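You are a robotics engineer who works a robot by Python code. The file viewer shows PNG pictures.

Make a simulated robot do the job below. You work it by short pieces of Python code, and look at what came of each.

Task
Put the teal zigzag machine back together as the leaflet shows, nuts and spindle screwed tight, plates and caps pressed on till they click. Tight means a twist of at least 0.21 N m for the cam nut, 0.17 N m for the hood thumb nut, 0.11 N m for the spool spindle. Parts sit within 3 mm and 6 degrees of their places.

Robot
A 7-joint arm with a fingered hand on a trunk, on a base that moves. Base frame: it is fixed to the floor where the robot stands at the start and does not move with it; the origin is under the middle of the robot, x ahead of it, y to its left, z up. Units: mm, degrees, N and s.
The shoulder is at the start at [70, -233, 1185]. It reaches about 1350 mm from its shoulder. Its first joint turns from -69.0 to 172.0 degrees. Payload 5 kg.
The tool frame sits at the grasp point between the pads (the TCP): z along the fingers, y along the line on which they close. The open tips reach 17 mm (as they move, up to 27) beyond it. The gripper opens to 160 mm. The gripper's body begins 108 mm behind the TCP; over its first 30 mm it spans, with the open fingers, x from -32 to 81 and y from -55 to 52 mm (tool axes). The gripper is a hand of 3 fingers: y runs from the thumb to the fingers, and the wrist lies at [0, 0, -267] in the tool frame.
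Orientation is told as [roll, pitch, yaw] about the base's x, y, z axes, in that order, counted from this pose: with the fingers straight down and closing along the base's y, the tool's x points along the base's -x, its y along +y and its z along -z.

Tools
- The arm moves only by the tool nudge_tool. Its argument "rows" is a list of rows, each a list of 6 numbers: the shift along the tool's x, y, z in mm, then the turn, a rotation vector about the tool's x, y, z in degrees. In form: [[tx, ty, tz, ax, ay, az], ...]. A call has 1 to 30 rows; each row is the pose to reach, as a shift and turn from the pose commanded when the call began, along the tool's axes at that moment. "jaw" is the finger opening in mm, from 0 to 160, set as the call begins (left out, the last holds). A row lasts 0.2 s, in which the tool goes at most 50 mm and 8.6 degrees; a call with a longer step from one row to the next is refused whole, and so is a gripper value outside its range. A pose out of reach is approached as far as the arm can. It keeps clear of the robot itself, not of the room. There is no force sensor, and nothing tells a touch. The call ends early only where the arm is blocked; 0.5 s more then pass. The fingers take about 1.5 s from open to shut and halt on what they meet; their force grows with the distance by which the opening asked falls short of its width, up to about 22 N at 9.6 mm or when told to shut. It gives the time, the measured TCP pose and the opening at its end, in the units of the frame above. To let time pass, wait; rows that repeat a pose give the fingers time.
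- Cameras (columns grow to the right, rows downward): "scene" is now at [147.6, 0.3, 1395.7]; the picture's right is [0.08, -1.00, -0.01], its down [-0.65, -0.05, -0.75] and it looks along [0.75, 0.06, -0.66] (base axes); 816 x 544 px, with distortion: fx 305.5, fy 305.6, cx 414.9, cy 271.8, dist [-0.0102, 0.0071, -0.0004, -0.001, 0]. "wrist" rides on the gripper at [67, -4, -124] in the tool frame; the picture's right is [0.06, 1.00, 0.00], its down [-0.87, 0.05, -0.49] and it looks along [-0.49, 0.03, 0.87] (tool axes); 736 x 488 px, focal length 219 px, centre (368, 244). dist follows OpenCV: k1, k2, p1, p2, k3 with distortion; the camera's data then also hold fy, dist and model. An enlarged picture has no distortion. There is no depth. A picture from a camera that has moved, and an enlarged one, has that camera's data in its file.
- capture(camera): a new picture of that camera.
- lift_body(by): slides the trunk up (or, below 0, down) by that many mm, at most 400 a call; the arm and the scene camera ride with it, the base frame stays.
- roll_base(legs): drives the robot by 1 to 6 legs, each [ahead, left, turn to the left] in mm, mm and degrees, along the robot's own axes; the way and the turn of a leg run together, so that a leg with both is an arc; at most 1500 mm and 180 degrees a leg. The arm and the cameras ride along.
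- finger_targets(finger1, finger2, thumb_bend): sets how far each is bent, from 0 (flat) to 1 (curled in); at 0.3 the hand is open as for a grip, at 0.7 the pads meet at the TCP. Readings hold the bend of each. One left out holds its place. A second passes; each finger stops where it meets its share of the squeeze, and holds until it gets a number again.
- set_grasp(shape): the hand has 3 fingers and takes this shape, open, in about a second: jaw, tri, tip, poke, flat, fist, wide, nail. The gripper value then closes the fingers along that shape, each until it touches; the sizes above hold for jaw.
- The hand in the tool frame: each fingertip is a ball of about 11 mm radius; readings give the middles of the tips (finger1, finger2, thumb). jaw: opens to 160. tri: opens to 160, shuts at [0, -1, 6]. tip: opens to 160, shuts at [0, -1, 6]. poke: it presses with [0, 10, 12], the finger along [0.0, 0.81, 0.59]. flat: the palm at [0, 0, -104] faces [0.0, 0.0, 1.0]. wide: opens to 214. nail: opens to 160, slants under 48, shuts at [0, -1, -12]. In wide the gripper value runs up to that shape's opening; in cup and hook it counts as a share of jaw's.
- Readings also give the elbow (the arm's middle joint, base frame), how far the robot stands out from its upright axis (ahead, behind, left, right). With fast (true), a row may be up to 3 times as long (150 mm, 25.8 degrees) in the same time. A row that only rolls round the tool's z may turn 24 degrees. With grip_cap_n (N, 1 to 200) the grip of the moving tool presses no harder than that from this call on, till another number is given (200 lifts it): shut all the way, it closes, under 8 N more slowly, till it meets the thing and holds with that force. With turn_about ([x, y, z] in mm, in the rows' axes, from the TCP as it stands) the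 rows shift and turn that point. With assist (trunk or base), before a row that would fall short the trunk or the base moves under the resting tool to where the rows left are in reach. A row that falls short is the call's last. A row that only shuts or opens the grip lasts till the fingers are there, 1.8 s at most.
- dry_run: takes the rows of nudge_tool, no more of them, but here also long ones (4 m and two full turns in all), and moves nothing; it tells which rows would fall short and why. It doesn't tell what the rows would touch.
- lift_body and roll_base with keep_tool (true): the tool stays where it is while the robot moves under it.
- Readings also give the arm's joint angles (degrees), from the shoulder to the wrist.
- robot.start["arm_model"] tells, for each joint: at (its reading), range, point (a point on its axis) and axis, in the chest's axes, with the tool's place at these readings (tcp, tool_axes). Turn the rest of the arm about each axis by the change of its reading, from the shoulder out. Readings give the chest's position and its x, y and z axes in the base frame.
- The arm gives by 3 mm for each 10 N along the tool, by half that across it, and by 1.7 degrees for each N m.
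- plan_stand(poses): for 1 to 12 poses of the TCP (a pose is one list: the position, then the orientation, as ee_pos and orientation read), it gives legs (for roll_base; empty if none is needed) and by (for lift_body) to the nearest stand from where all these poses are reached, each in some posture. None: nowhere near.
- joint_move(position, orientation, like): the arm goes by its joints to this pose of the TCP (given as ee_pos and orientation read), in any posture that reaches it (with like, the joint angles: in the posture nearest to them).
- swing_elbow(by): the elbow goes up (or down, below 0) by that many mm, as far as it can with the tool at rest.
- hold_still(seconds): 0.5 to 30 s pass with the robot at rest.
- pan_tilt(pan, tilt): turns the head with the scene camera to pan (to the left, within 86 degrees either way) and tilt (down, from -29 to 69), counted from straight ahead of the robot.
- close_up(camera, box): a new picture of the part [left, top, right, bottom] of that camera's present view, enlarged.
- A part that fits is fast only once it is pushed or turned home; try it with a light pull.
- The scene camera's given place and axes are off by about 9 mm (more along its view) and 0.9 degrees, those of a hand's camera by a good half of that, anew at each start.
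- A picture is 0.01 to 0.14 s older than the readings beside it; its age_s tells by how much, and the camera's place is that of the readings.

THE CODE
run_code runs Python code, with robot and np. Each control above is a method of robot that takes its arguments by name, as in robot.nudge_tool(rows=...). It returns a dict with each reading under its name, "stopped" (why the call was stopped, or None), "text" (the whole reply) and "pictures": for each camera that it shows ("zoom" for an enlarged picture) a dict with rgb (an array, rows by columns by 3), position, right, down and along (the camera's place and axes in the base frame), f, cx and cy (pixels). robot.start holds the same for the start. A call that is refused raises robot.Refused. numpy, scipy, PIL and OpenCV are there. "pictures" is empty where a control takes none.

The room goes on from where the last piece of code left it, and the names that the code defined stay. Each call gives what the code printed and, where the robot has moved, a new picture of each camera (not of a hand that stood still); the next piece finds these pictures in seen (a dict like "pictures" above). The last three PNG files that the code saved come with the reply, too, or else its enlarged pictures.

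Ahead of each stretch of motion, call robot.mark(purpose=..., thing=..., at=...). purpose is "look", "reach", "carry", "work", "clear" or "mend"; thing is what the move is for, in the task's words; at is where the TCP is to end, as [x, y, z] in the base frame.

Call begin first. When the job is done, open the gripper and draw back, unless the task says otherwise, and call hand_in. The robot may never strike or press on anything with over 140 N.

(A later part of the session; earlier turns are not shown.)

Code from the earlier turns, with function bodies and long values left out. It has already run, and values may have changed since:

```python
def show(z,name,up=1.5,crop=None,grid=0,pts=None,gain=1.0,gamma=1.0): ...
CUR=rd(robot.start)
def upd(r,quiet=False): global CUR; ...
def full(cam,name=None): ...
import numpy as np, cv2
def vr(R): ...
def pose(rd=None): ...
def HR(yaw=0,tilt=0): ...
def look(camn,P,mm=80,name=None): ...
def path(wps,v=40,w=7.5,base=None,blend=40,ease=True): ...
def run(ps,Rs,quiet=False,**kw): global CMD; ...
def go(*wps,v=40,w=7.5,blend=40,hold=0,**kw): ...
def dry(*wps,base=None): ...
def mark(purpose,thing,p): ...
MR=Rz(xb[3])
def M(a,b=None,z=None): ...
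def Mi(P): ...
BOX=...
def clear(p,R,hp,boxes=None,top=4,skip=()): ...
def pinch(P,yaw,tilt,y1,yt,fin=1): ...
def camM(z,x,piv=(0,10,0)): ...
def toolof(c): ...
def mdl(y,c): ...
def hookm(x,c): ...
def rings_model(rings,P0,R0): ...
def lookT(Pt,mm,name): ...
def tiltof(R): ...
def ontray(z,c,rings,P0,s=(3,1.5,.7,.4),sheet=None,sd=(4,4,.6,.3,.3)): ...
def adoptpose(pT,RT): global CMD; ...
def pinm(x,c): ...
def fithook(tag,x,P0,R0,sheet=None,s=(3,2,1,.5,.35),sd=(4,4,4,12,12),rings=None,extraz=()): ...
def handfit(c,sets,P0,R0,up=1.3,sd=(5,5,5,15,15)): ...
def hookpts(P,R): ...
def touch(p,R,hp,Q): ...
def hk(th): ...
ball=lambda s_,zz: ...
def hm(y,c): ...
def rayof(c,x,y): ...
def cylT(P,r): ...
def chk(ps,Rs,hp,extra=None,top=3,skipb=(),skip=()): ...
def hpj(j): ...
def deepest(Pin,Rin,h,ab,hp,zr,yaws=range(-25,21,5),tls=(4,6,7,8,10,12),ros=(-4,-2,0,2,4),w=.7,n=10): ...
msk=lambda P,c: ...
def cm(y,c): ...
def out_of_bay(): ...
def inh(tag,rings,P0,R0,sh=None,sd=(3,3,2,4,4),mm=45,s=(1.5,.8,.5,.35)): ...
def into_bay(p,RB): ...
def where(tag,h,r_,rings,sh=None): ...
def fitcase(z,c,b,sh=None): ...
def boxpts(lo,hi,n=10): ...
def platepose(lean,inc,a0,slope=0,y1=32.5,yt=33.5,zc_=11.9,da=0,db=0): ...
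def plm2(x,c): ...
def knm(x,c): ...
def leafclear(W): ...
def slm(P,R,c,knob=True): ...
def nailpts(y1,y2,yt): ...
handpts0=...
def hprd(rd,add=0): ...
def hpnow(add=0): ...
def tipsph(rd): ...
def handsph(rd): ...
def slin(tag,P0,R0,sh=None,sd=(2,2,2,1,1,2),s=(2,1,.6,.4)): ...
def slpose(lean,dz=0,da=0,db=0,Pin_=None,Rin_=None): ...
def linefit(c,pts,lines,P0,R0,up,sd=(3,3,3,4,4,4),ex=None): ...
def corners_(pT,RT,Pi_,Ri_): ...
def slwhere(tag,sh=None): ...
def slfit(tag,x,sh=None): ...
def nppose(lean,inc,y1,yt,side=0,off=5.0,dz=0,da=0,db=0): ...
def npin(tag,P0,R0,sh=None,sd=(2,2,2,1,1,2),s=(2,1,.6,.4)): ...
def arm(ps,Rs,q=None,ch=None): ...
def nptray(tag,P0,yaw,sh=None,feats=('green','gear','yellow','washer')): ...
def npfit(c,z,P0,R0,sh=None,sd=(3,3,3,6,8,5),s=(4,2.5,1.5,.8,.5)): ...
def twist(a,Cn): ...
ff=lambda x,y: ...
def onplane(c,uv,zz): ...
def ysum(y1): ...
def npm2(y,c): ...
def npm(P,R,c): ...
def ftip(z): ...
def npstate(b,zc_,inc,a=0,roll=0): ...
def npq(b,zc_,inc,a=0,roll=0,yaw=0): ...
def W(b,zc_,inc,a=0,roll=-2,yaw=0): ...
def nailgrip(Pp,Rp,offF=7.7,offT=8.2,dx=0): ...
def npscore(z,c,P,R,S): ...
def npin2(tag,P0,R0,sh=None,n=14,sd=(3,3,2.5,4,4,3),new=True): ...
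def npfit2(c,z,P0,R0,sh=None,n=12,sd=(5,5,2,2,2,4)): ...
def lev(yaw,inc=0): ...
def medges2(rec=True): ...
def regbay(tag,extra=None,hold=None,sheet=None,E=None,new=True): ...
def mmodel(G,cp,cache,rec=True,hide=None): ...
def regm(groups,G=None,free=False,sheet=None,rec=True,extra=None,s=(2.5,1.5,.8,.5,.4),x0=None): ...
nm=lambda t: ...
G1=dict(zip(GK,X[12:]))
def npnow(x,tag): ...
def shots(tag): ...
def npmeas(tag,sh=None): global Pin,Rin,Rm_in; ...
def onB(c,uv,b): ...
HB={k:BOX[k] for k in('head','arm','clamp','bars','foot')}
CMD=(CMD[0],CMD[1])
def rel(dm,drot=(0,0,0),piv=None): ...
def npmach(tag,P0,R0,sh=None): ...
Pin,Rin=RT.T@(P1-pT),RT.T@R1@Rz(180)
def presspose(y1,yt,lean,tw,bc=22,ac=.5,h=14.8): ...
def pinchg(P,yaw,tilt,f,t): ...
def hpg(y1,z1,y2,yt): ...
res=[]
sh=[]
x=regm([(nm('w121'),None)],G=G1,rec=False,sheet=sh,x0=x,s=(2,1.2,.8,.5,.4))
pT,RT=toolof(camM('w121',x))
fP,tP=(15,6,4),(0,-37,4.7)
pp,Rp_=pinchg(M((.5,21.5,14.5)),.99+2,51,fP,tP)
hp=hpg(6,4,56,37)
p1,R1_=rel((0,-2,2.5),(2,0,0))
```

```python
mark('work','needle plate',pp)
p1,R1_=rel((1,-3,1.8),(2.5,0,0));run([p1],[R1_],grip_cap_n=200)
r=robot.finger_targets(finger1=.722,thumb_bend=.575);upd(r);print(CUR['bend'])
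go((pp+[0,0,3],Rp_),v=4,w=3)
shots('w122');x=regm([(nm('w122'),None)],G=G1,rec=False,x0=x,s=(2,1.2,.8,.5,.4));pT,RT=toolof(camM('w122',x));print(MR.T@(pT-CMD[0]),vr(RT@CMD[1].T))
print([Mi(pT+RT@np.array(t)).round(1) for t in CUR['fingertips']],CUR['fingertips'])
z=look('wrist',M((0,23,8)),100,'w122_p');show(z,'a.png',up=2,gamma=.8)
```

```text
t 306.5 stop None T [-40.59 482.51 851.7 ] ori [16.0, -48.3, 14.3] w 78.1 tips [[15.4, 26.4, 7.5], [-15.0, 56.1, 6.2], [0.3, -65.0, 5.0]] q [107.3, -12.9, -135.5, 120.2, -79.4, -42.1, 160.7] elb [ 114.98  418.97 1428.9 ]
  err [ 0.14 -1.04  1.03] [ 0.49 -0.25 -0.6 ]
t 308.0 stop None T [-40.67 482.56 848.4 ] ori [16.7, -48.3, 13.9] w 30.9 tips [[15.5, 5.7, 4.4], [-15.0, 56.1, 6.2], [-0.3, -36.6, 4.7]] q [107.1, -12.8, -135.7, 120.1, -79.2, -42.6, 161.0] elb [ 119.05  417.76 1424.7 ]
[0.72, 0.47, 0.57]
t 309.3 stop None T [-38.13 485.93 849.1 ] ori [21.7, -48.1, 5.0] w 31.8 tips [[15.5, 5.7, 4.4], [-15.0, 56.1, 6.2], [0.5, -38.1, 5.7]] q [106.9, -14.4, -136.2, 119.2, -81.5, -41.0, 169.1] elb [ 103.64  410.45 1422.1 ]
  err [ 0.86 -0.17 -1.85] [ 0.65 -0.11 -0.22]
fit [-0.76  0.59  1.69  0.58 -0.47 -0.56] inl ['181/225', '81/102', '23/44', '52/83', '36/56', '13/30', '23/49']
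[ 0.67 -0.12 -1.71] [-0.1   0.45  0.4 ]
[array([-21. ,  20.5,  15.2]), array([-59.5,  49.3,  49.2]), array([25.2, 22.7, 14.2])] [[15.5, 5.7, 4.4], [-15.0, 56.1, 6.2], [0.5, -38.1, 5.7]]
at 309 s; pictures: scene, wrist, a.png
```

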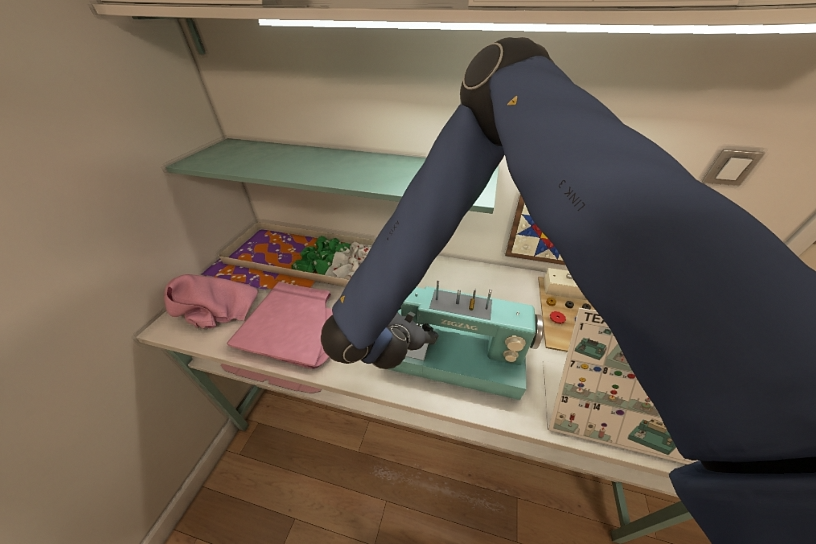

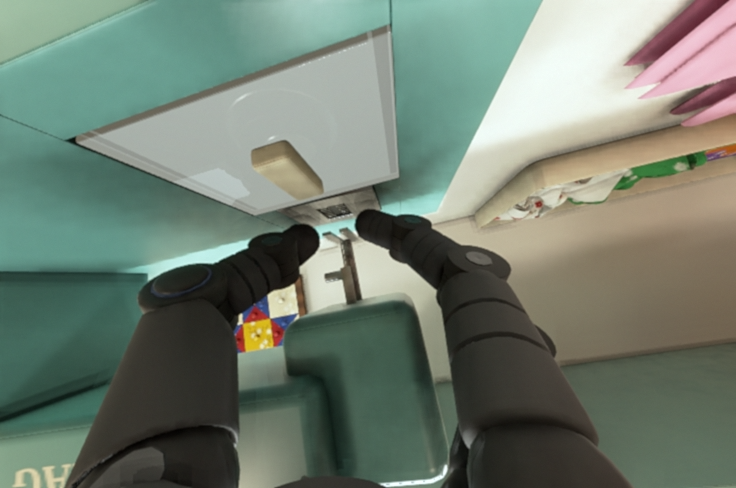

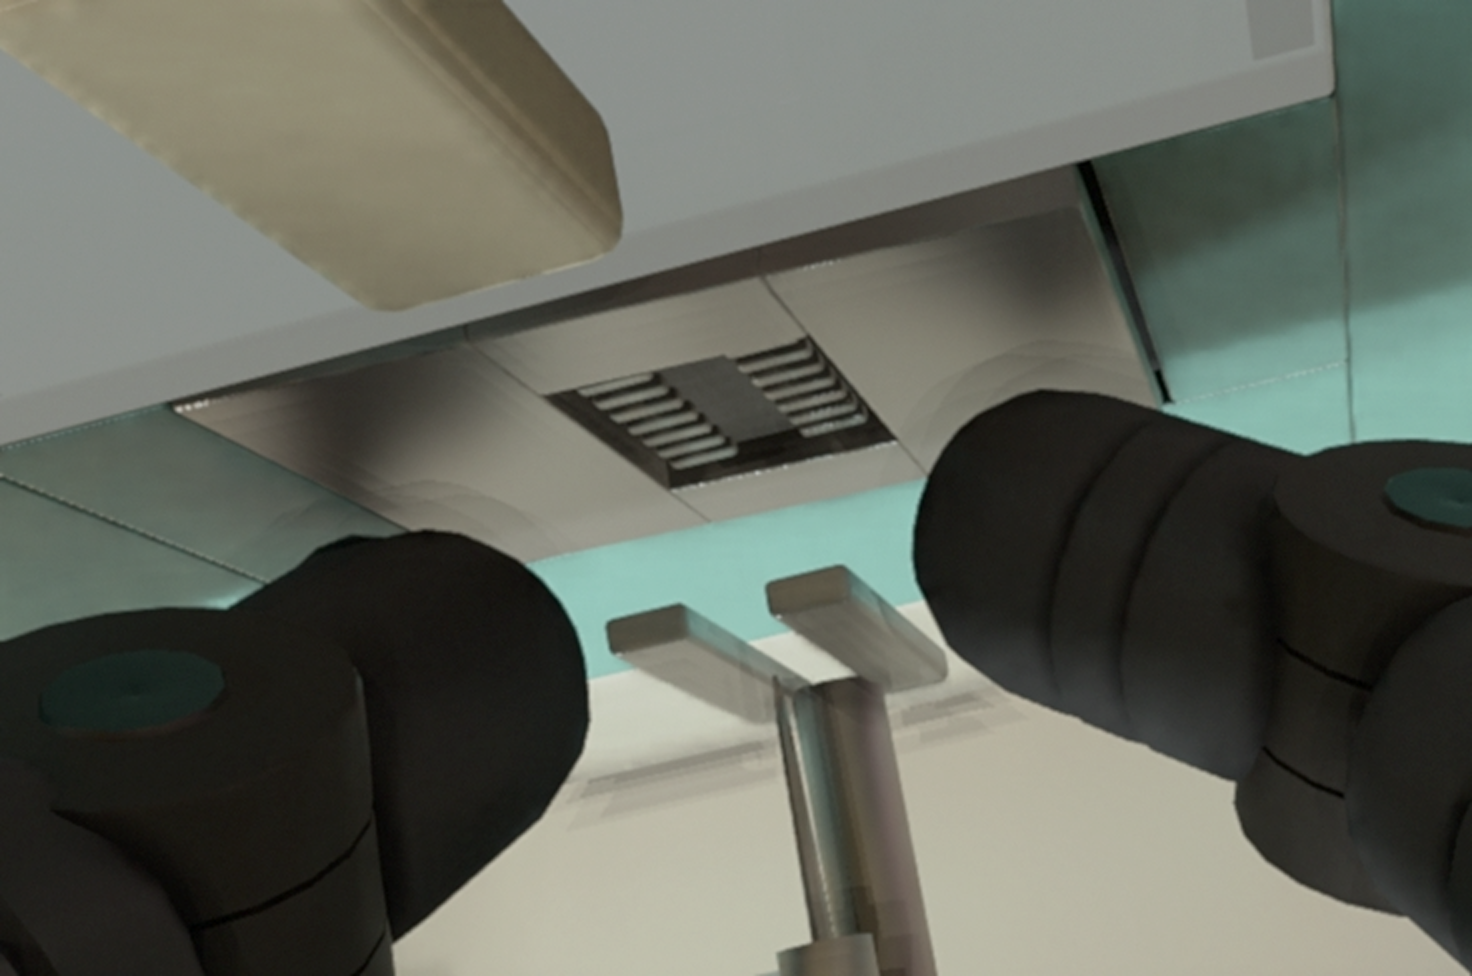

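```python
run([rel((-1,-3,-1))[0],rel((-1.8,-4.5,-3))[0],rel((-1.8,-4.5,-5.5))[0]],[CMD[1]]*3)
def bayview(tag,mm=100):
    global x,pT,RT
    shots(tag);x=regm([(nm(tag),None)],G=G1,rec=False,x0=x,s=(2,1.2,.8,.5,.4));pT,RT=toolof(camM(tag,x));print('err',MR.T@(pT-CMD[0]),vr(RT@CMD[1].T))
    print([Mi(pT+RT@np.array(t)).round(1) for t in CUR['fingertips']],CUR['fingertips'])
    z=look('wrist',M((0,23,8)),mm,tag+'_p');show(z,'a.png',up=2,gamma=.8)
bayview('w123')
```

```text
t 310.5 stop None T [-38.3  482.04 847.4 ] ori [20.9, -48.7, 5.4] w 31.8 tips [[15.5, 5.7, 4.4], [-15.0, 56.1, 6.2], [0.5, -38.1, 5.7]] q [106.5, -15.4, -136.3, 118.9, -82.7, -40.2, 170.0] elb [  97.11  411.3  1416.  ]
  err [2.42 0.47 1.95] [ 0.95 -0.85 -0.42]
fit [-0.02  0.68  0.86  0.33 -0.38 -0.44] inl ['178/222', '53/76', '24/36', '57/85', '39/61', '8/25', '27/59']
err [ 2.19 -0.02  1.96] [ 0.55 -0.5   0.05]
[array([-21.1,  16.3,  13.1]), array([-60. ,  45. ,  46.8]), array([25.1, 18.2, 13. ])] [[15.5, 5.7, 4.4], [-15.0, 56.1, 6.2], [0.5, -38.1, 5.7]]
at 310 s; pictures: scene, wrist, a.png
```

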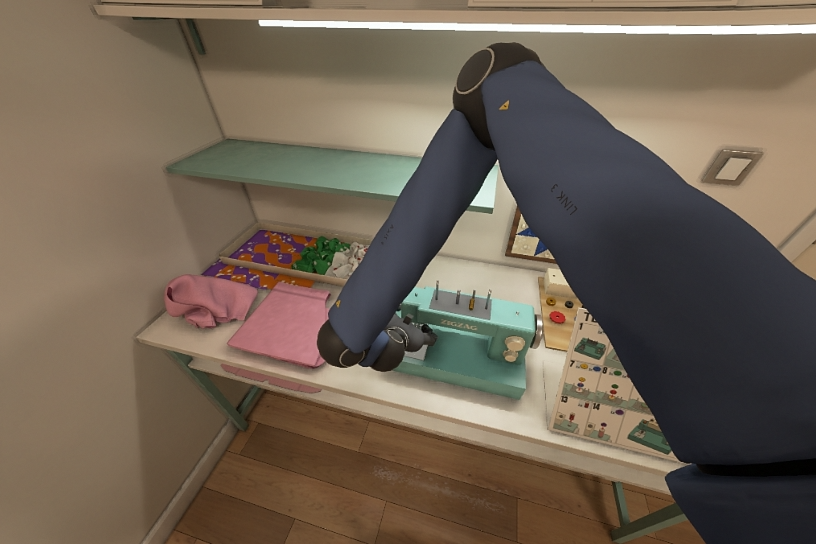

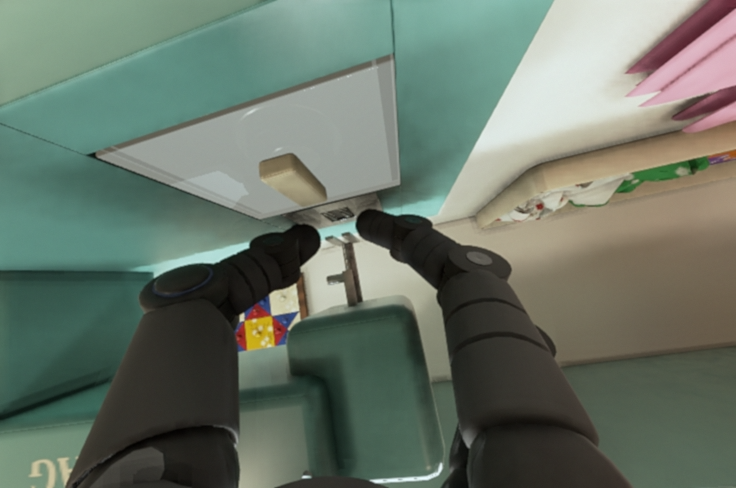

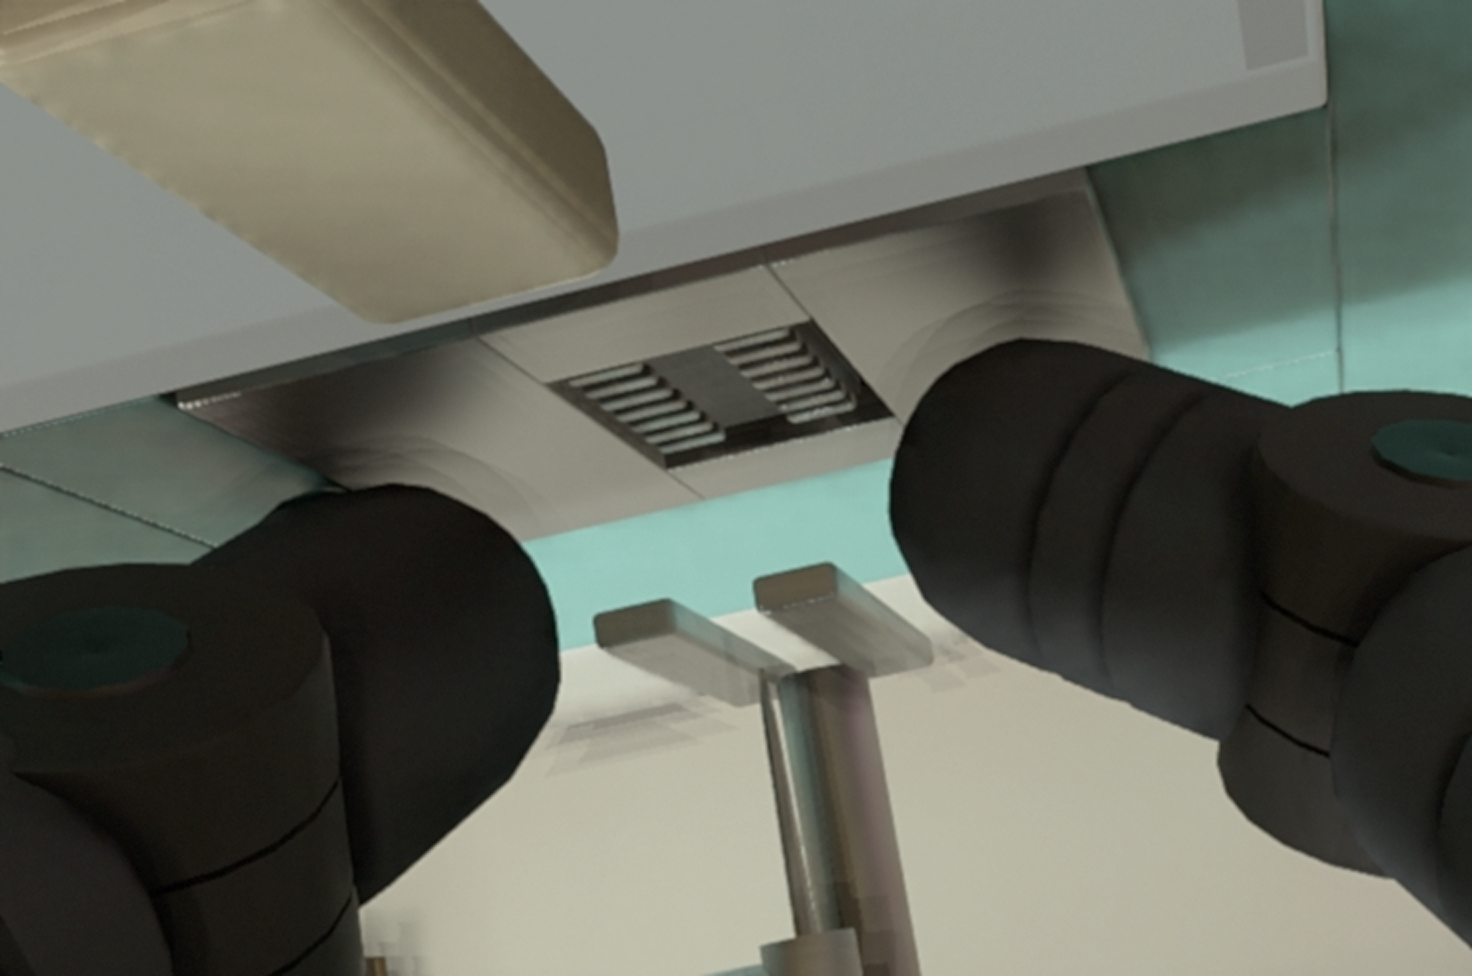

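```python
run([rel((0,0,-3))[0],rel((0,0,-6))[0],rel((0,0,-6))[0]],[CMD[1]]*3)
bayview('w124')
```

```text
t 311.6 stop None T [-38.47 481.56 847.4 ] ori [20.8, -49.1, 5.7] w 31.3 tips [[14.9, 5.9, 5.2], [-15.0, 56.1, 6.2], [-0.6, -38.1, 6.0]] q [106.3, -15.5, -136.4, 118.7, -83.0, -40.4, 170.0] elb [  95.92  410.51 1415.1 ]
  err [ 2.24 -0.01  7.95] [ 1.28 -1.08 -0.19]
fit [-0.35  0.09  0.93  0.36 -0.18 -0.48] inl ['170/232', '46/68', '24/36', '63/85', '48/62', '6/28', '37/60']
err [ 2.13 -0.5   7.84] [ 0.88 -0.8   0.21]
[array([-21.1,  16.9,  12.9]), array([-60.2,  44.3,  46.6]), array([25.5, 18.8, 13.7])] [[14.9, 5.9, 5.2], [-15.0, 56.1, 6.2], [-0.6, -38.1, 6.0]]
at 312 s; pictures: scene, wrist, a.png
```

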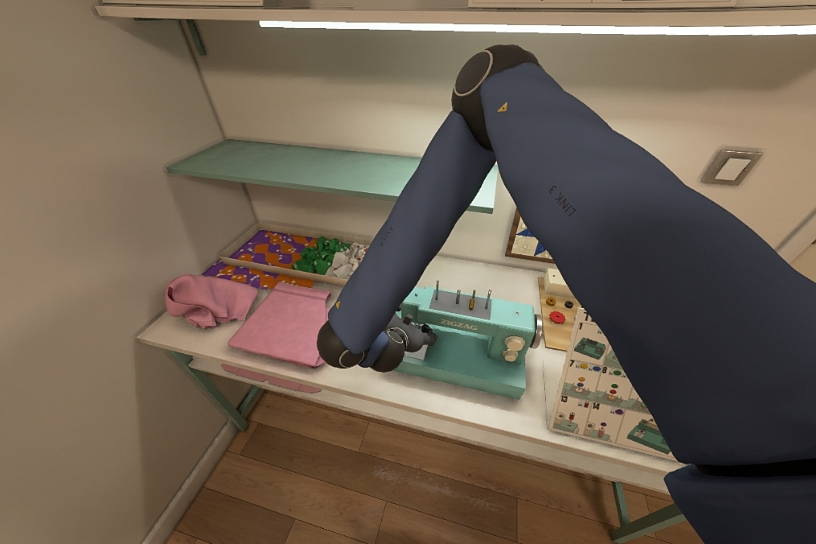

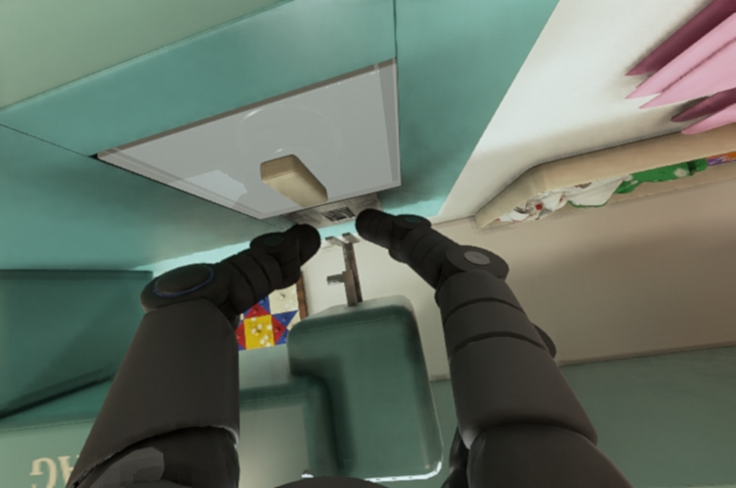

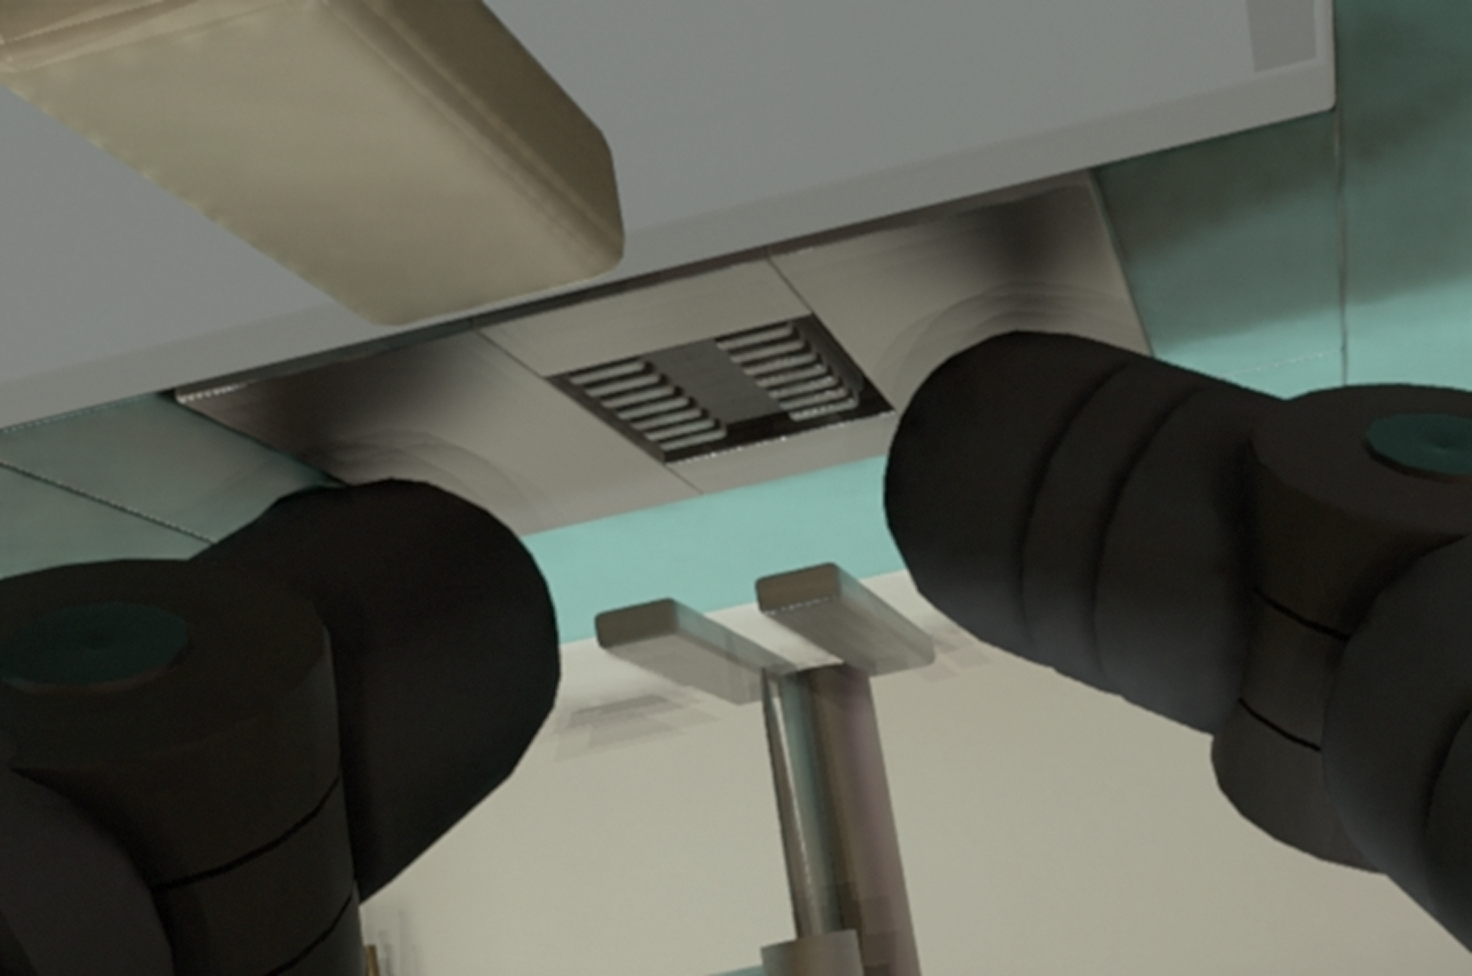

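```python
mark('clear','needle plate',CMD[0]+MR@[0,-16,12])
run([rel((1,0,4))[0],rel((2,-1,8.5))[0],rel((2,-7,11))[0],rel((2,-16,13))[0]],[CMD[1]]*4)
bayview('w125',80)
```

```text
t 312.9 stop None T [-37.94 467.73 851.8 ] ori [21.8, -48.0, 4.6] w 31.2 tips [[15.6, 6.7, 3.0], [-15.0, 56.1, 6.2], [-0.3, -36.7, 6.3]] q [106.8, -16.0, -135.5, 120.7, -84.1, -39.8, 173.2] elb [  89.86  406.95 1420.  ]
  err [ 0.5   2.12 -0.65] [ 0.59 -0.01 -0.55]
fit [ 0.22  0.74  0.93  0.13  0.02 -0.49] inl ['158/245', '34/54', '33/46', '45/80', '37/66', '7/29', '32/58']
err [ 0.41  0.59 -0.66] [ 0.37 -0.01 -0.07]
[array([-22. ,  -0.1,  18.7]), array([-59.5,  29.8,  51.6]), array([24.2,  3.9, 17.6])] [[15.6, 6.7, 3.0], [-15.0, 56.1, 6.2], [-0.3, -36.7, 6.3]]
at 313 s; pictures: scene, wrist, a.png
```

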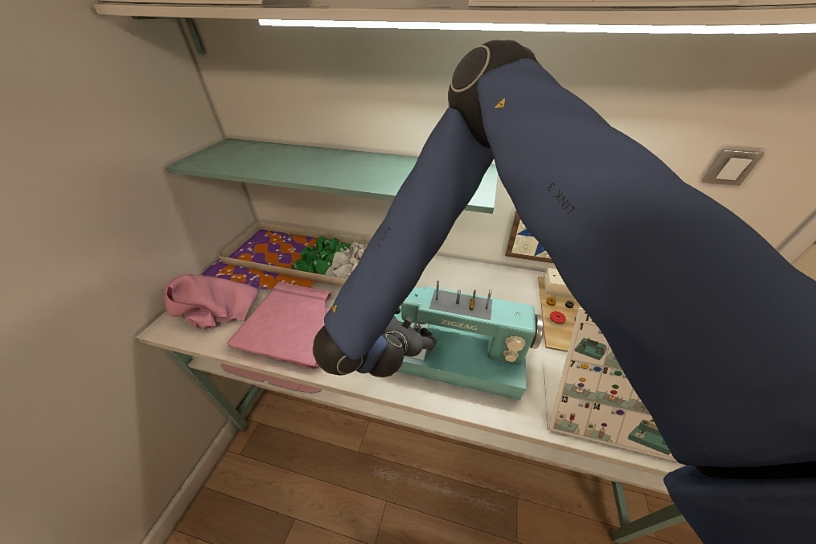

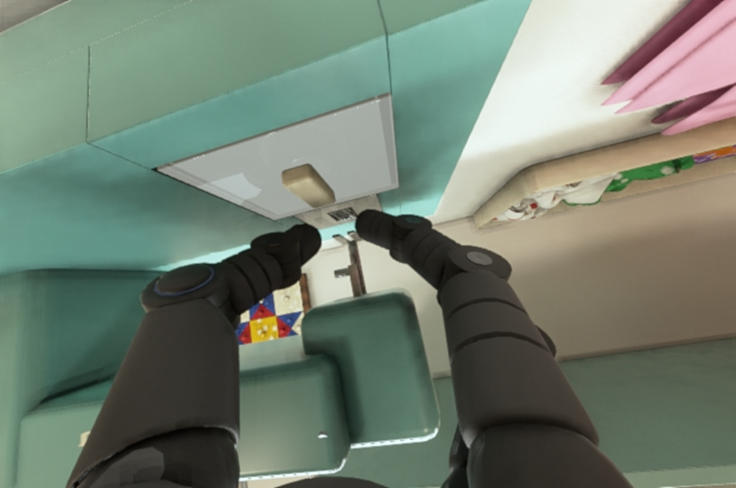

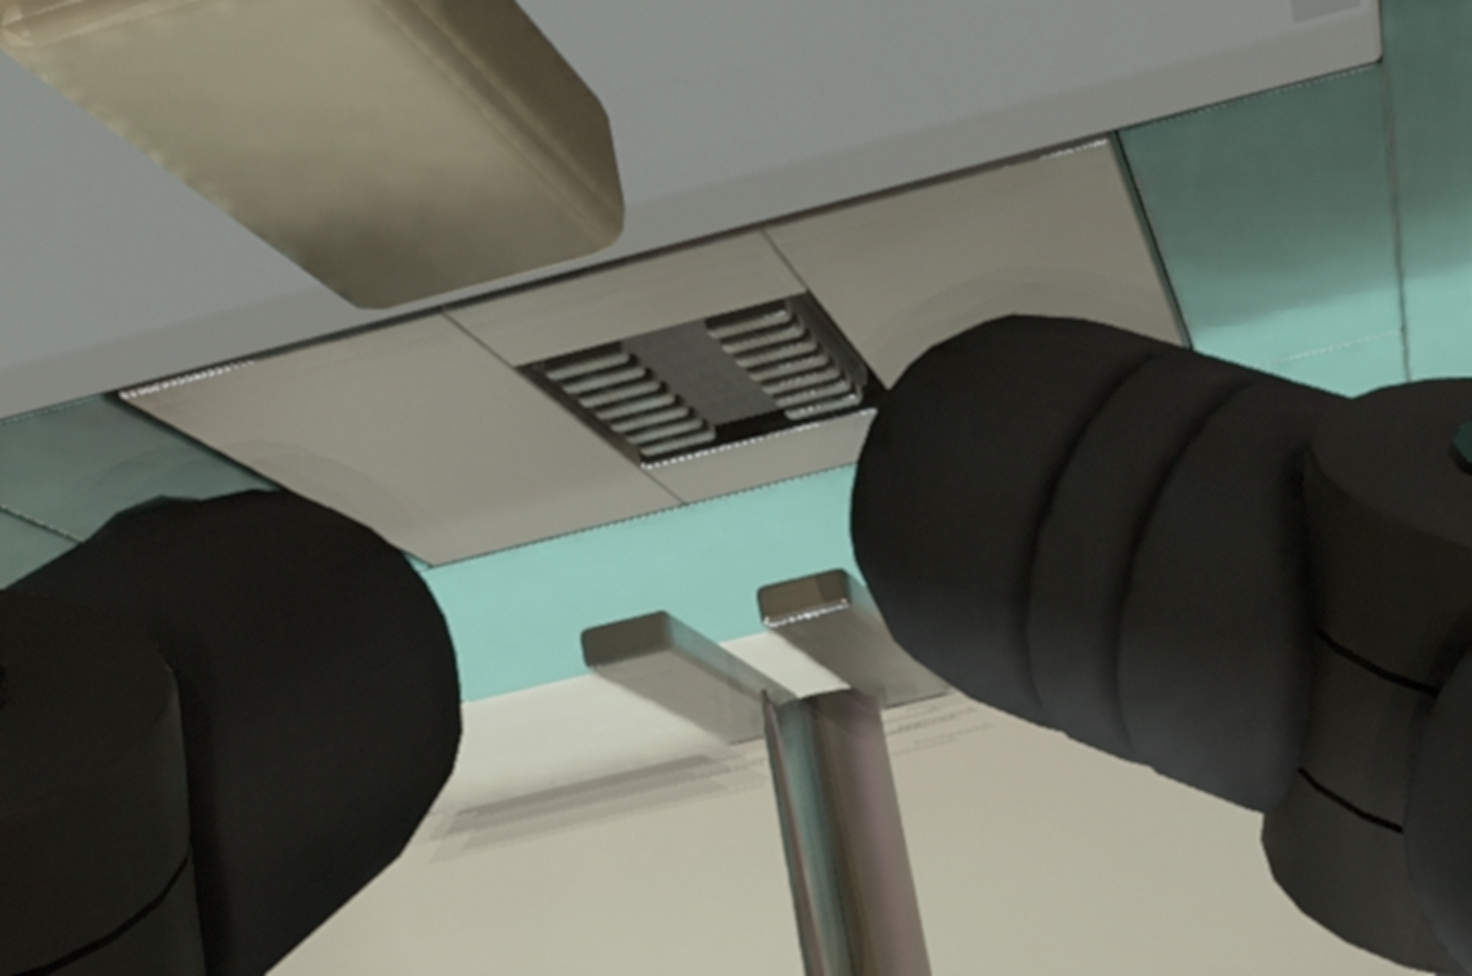

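```python
adoptpose(pT,RT);BOX['np']=([-28,.8,-3],[28,45.8,0],0)
w1=[(CMD[0]+MR@[0,-25,14],CMD[1]),(M((0,-85,90)),HR(-6,38))]
ps,Rs=path(w1,35,7.5);print(chk(ps,Rs,hpnow()),clear(ps[-1],Rs[-1],hpj(160)))
mark('clear','needle plate',w1[-1][0]);run(ps,Rs)
r=robot.set_grasp(shape='tip');upd(r)
ph=np.array([594,705,850.]);Rh=HR(3,0)
wps=[(M((20,-85,180)),HR(-3,24)),(M((100,-45,245)),HR(0,10)),(np.array([290,610,1065.]),HR(3,3)),(np.array([500,680,990.]),HR(3,0)),(ph,Rh)]
ps,Rs=path(wps,45,7.5);print(len(ps),chk(ps,Rs,hpj(160),top=4))
```

```text
[(10.3, 'f1tip', 'foot', 1), (11.2, 'thtip', 'slide', 1), (12.1, 'f2tip', 'head', 2)] [(58.0, 'thtip', 'arm'), (61.0, 'thd', 'arm'), (61.2, 'f2tip', 'head'), (62.7, 'f2d', 'head')]
t 313.5 stop None T [-39.94 459.33 855.8 ] ori [21.2, -47.5, 5.5] w 31.0 tips [[15.1, 6.2, 3.8], [-15.0, 56.1, 6.2], [-0.3, -36.7, 6.3]] q [107.2, -16.0, -134.8, 121.7, -84.2, -39.4, 173.2] elb [  90.01  406.63 1425.8 ]
NOTE None ['out of reach, approached as far as the arm can: row 1 (row 1: joint 5, 7 at its end (1 is at the shoulder); short by 11.0 mm and 1.0 degrees)']
ERR [-14.23  83.54 -55.56] [13.3  12.35 -5.52]
t 314.4 stop None T [-38.66 460.07 857.9 ] ori [19.9, -48.0, 6.6] w 159.4 tips [[14.2, 84.9, 7.7], [-14.8, 90.1, 6.8], [-0.2, -86.3, 7.3]] q [107.4, -16.0, -134.6, 121.5, -84.4, -38.7, 172.2] elb [  89.73  405.98 1423.2 ]
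22 [(31.3, 'f2tip', 'postL', 7), (44.6, 'f1tip', 'postR', 9), (45.1, 'f1tip', 'postC', 8), (55.6, 'f2tip', 'head', 2)]
at 314 s; pictures: scene, wrist
```

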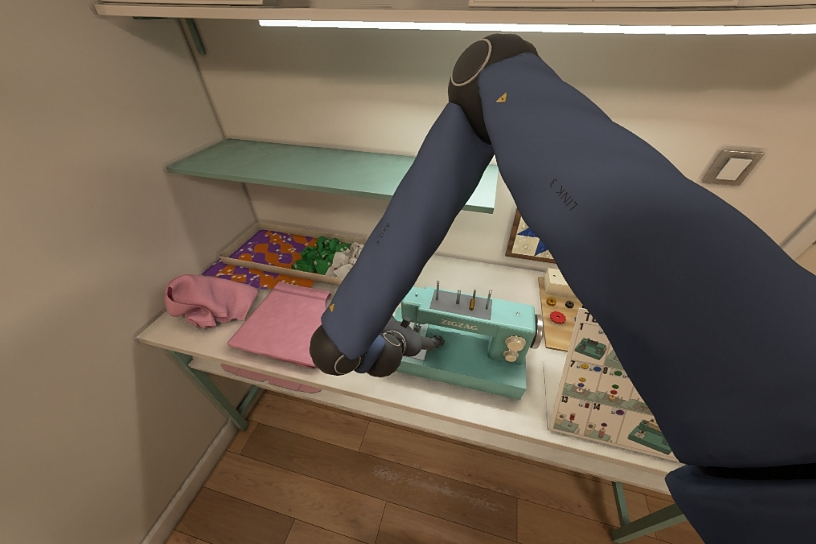

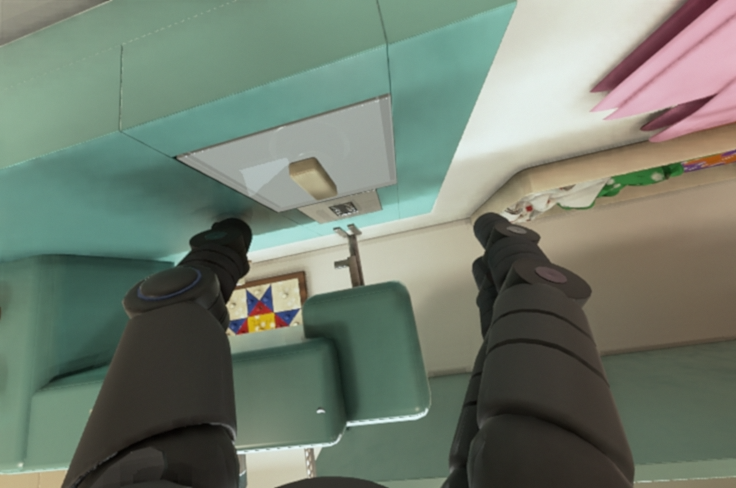

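```python
import inspect
print({k:(v if k not in('pictures','text') else None) for k,v in CUR.items()})
print('CMD',CMD)
print('pose',pose())
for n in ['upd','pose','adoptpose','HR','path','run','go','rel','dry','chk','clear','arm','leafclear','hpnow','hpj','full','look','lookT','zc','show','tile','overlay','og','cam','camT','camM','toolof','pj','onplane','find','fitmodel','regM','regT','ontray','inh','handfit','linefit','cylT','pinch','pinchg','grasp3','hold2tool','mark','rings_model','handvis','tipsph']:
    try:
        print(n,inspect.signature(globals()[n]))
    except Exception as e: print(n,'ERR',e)
```

```text
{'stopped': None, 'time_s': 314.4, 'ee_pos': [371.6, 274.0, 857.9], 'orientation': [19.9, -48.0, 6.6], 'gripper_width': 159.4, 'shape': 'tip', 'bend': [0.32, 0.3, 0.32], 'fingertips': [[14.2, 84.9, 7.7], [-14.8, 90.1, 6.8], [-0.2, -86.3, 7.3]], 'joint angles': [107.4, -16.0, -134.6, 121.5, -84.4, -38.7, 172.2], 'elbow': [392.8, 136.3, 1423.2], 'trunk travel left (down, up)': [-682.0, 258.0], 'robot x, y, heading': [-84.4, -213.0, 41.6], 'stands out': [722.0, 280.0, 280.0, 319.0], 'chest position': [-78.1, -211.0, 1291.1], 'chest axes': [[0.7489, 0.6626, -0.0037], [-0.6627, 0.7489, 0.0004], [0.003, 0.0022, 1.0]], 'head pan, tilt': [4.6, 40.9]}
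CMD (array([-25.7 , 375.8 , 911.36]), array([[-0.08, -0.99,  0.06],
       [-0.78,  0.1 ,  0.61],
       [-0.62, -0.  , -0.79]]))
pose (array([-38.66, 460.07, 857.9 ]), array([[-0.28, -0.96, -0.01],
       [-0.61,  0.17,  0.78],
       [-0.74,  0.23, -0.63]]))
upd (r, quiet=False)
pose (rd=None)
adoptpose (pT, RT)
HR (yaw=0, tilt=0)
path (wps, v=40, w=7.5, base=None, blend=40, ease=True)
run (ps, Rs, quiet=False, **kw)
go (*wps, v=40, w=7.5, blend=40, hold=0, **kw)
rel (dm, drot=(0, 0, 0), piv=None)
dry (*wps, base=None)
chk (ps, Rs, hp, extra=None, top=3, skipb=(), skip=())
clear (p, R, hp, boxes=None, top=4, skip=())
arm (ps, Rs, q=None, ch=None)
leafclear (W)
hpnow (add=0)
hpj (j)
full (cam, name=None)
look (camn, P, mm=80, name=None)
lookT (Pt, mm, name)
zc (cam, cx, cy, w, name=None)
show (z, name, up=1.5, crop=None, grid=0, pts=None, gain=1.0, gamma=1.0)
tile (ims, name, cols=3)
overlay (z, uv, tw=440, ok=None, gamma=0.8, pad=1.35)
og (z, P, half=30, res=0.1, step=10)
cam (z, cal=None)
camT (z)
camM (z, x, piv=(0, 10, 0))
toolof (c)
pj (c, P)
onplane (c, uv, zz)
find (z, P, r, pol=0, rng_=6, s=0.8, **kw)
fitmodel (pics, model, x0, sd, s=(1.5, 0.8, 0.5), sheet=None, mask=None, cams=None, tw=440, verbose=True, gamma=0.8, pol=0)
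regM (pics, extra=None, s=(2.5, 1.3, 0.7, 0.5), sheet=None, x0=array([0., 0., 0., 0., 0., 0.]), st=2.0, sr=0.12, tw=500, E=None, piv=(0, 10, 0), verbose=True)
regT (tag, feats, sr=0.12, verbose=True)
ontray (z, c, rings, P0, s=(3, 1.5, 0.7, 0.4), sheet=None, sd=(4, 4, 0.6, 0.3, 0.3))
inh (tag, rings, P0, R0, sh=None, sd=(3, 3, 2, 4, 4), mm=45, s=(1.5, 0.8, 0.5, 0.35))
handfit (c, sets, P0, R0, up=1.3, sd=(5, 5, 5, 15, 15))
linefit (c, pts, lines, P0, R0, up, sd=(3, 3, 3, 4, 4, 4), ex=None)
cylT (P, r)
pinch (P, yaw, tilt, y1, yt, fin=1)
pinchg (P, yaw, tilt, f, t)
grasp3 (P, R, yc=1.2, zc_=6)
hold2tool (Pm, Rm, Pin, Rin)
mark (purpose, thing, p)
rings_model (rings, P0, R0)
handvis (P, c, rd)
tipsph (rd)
at 314 s; pictures: none, as the robot has not moved
```

```python
zs=full('scene','s126'); zw=full('wrist','w126')
show(zs,'a.png',up=2); show(zw,'b.png',up=2)
p,R=pose()
print(Mi(p), R)
for k,v in zip(('f1','f2','th'),CUR['fingertips']): print(k,Mi(p+R@np.array(v)))
z=look('scene',M((20,-10,30)),300,'s126z'); show(z,'c.png',up=1.5)
print(BOX); print(HB)
```

```text
[-11.5   -0.51  36.54] [[-0.28 -0.96 -0.01]
 [-0.61  0.17  0.78]
 [-0.74  0.23 -0.63]]
f1 [-96.83  12.61  40.48]
f2 [-93.29  30.32  63.79]
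th [ 71.07 -10.65  12.44]
{'head': ([-35.3, -13, 60.5], [31, 55, 134], 6), 'arm': ([9, -23.2, 83], [290, 65.5, 134], 5), 'foot': ([-8.1, 11.3, 16.8], [8.1, 40, 18.8], 0), 'ped': ([-11.5, 8.9, -31], [11.5, 37.9, -9.3], 0), 'bedL': ([-75, -86.6, -40], [-42.45, 100, 0], 0), 'bedR': ([42.45, -86.6, -40], [300, 100, 0], 0), 'bedF': ([-45, -86.6, -40], [45, -71.4, 0], 0), 'bedB': ([-45, 46.6, -40], [45, 100, 0], 0), 'stL': ([-45, 0, -40], [-28.5, 50, 0], 0), 'stR': ([28.5, 0, -40], [45, 50, 0], 0), 'lL': ([-43, -72, -40], [-38.8, 0, -3.2], 0), 'lR': ([38.8, -72, -40], [43, 0, -3.2], 0), 'lF': ([-43, -72, -40], [43, -68, -3.2], 0), 'nL': ([-29, 0, -40], [-22.1, 47, -3.05], 0), 'nR': ([22.1, 0, -40], [29, 47, -3.05], 0), 'nB': ([-29, 43, -40], [29, 47, -3.2], 0), 'floor': ([-45, -72, -40], [45, 47, -30.4], 0), 'dog': ([-8, 12.4, -12], [8, 34.4, 0.3], 0), 'hook': ('cyl', (0, -34.8), 20.6, -13.7), 'case': ('cyl', (0, -34.05), 16.8, -9.5), 'bob': ('cyl', (-0.2, -33.8), 10.1, -7.8), 'bars': ([-3, 20, 17], [3, 43, 65], 0), 'clamp': ([0, 20, 38], [13, 26, 46], 0), 'slide': ([-42.2, -70.8, -3], [42.2, -0.6, 0], 0), 'knob': ([-7, -50.8, 0], [7, -18.8, 8], 0), 'np': ([-28, 0.8, -3], [28, 45.8, 0], 0)}
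{'head': ([-35.3, -13, 60.5], [31, 55, 134], 6), 'arm': ([9, -23.2, 83], [290, 65.5, 134], 5), 'clamp': ([0, 20, 38], [13, 26, 46], 0), 'bars': ([-3, 20, 17], [3, 43, 65], 0), 'foot': ([-8.1, 11.3, 16.8], [8.1, 40, 18.8], 0)}
at 314 s; pictures: a.png, b.png, c.png
```

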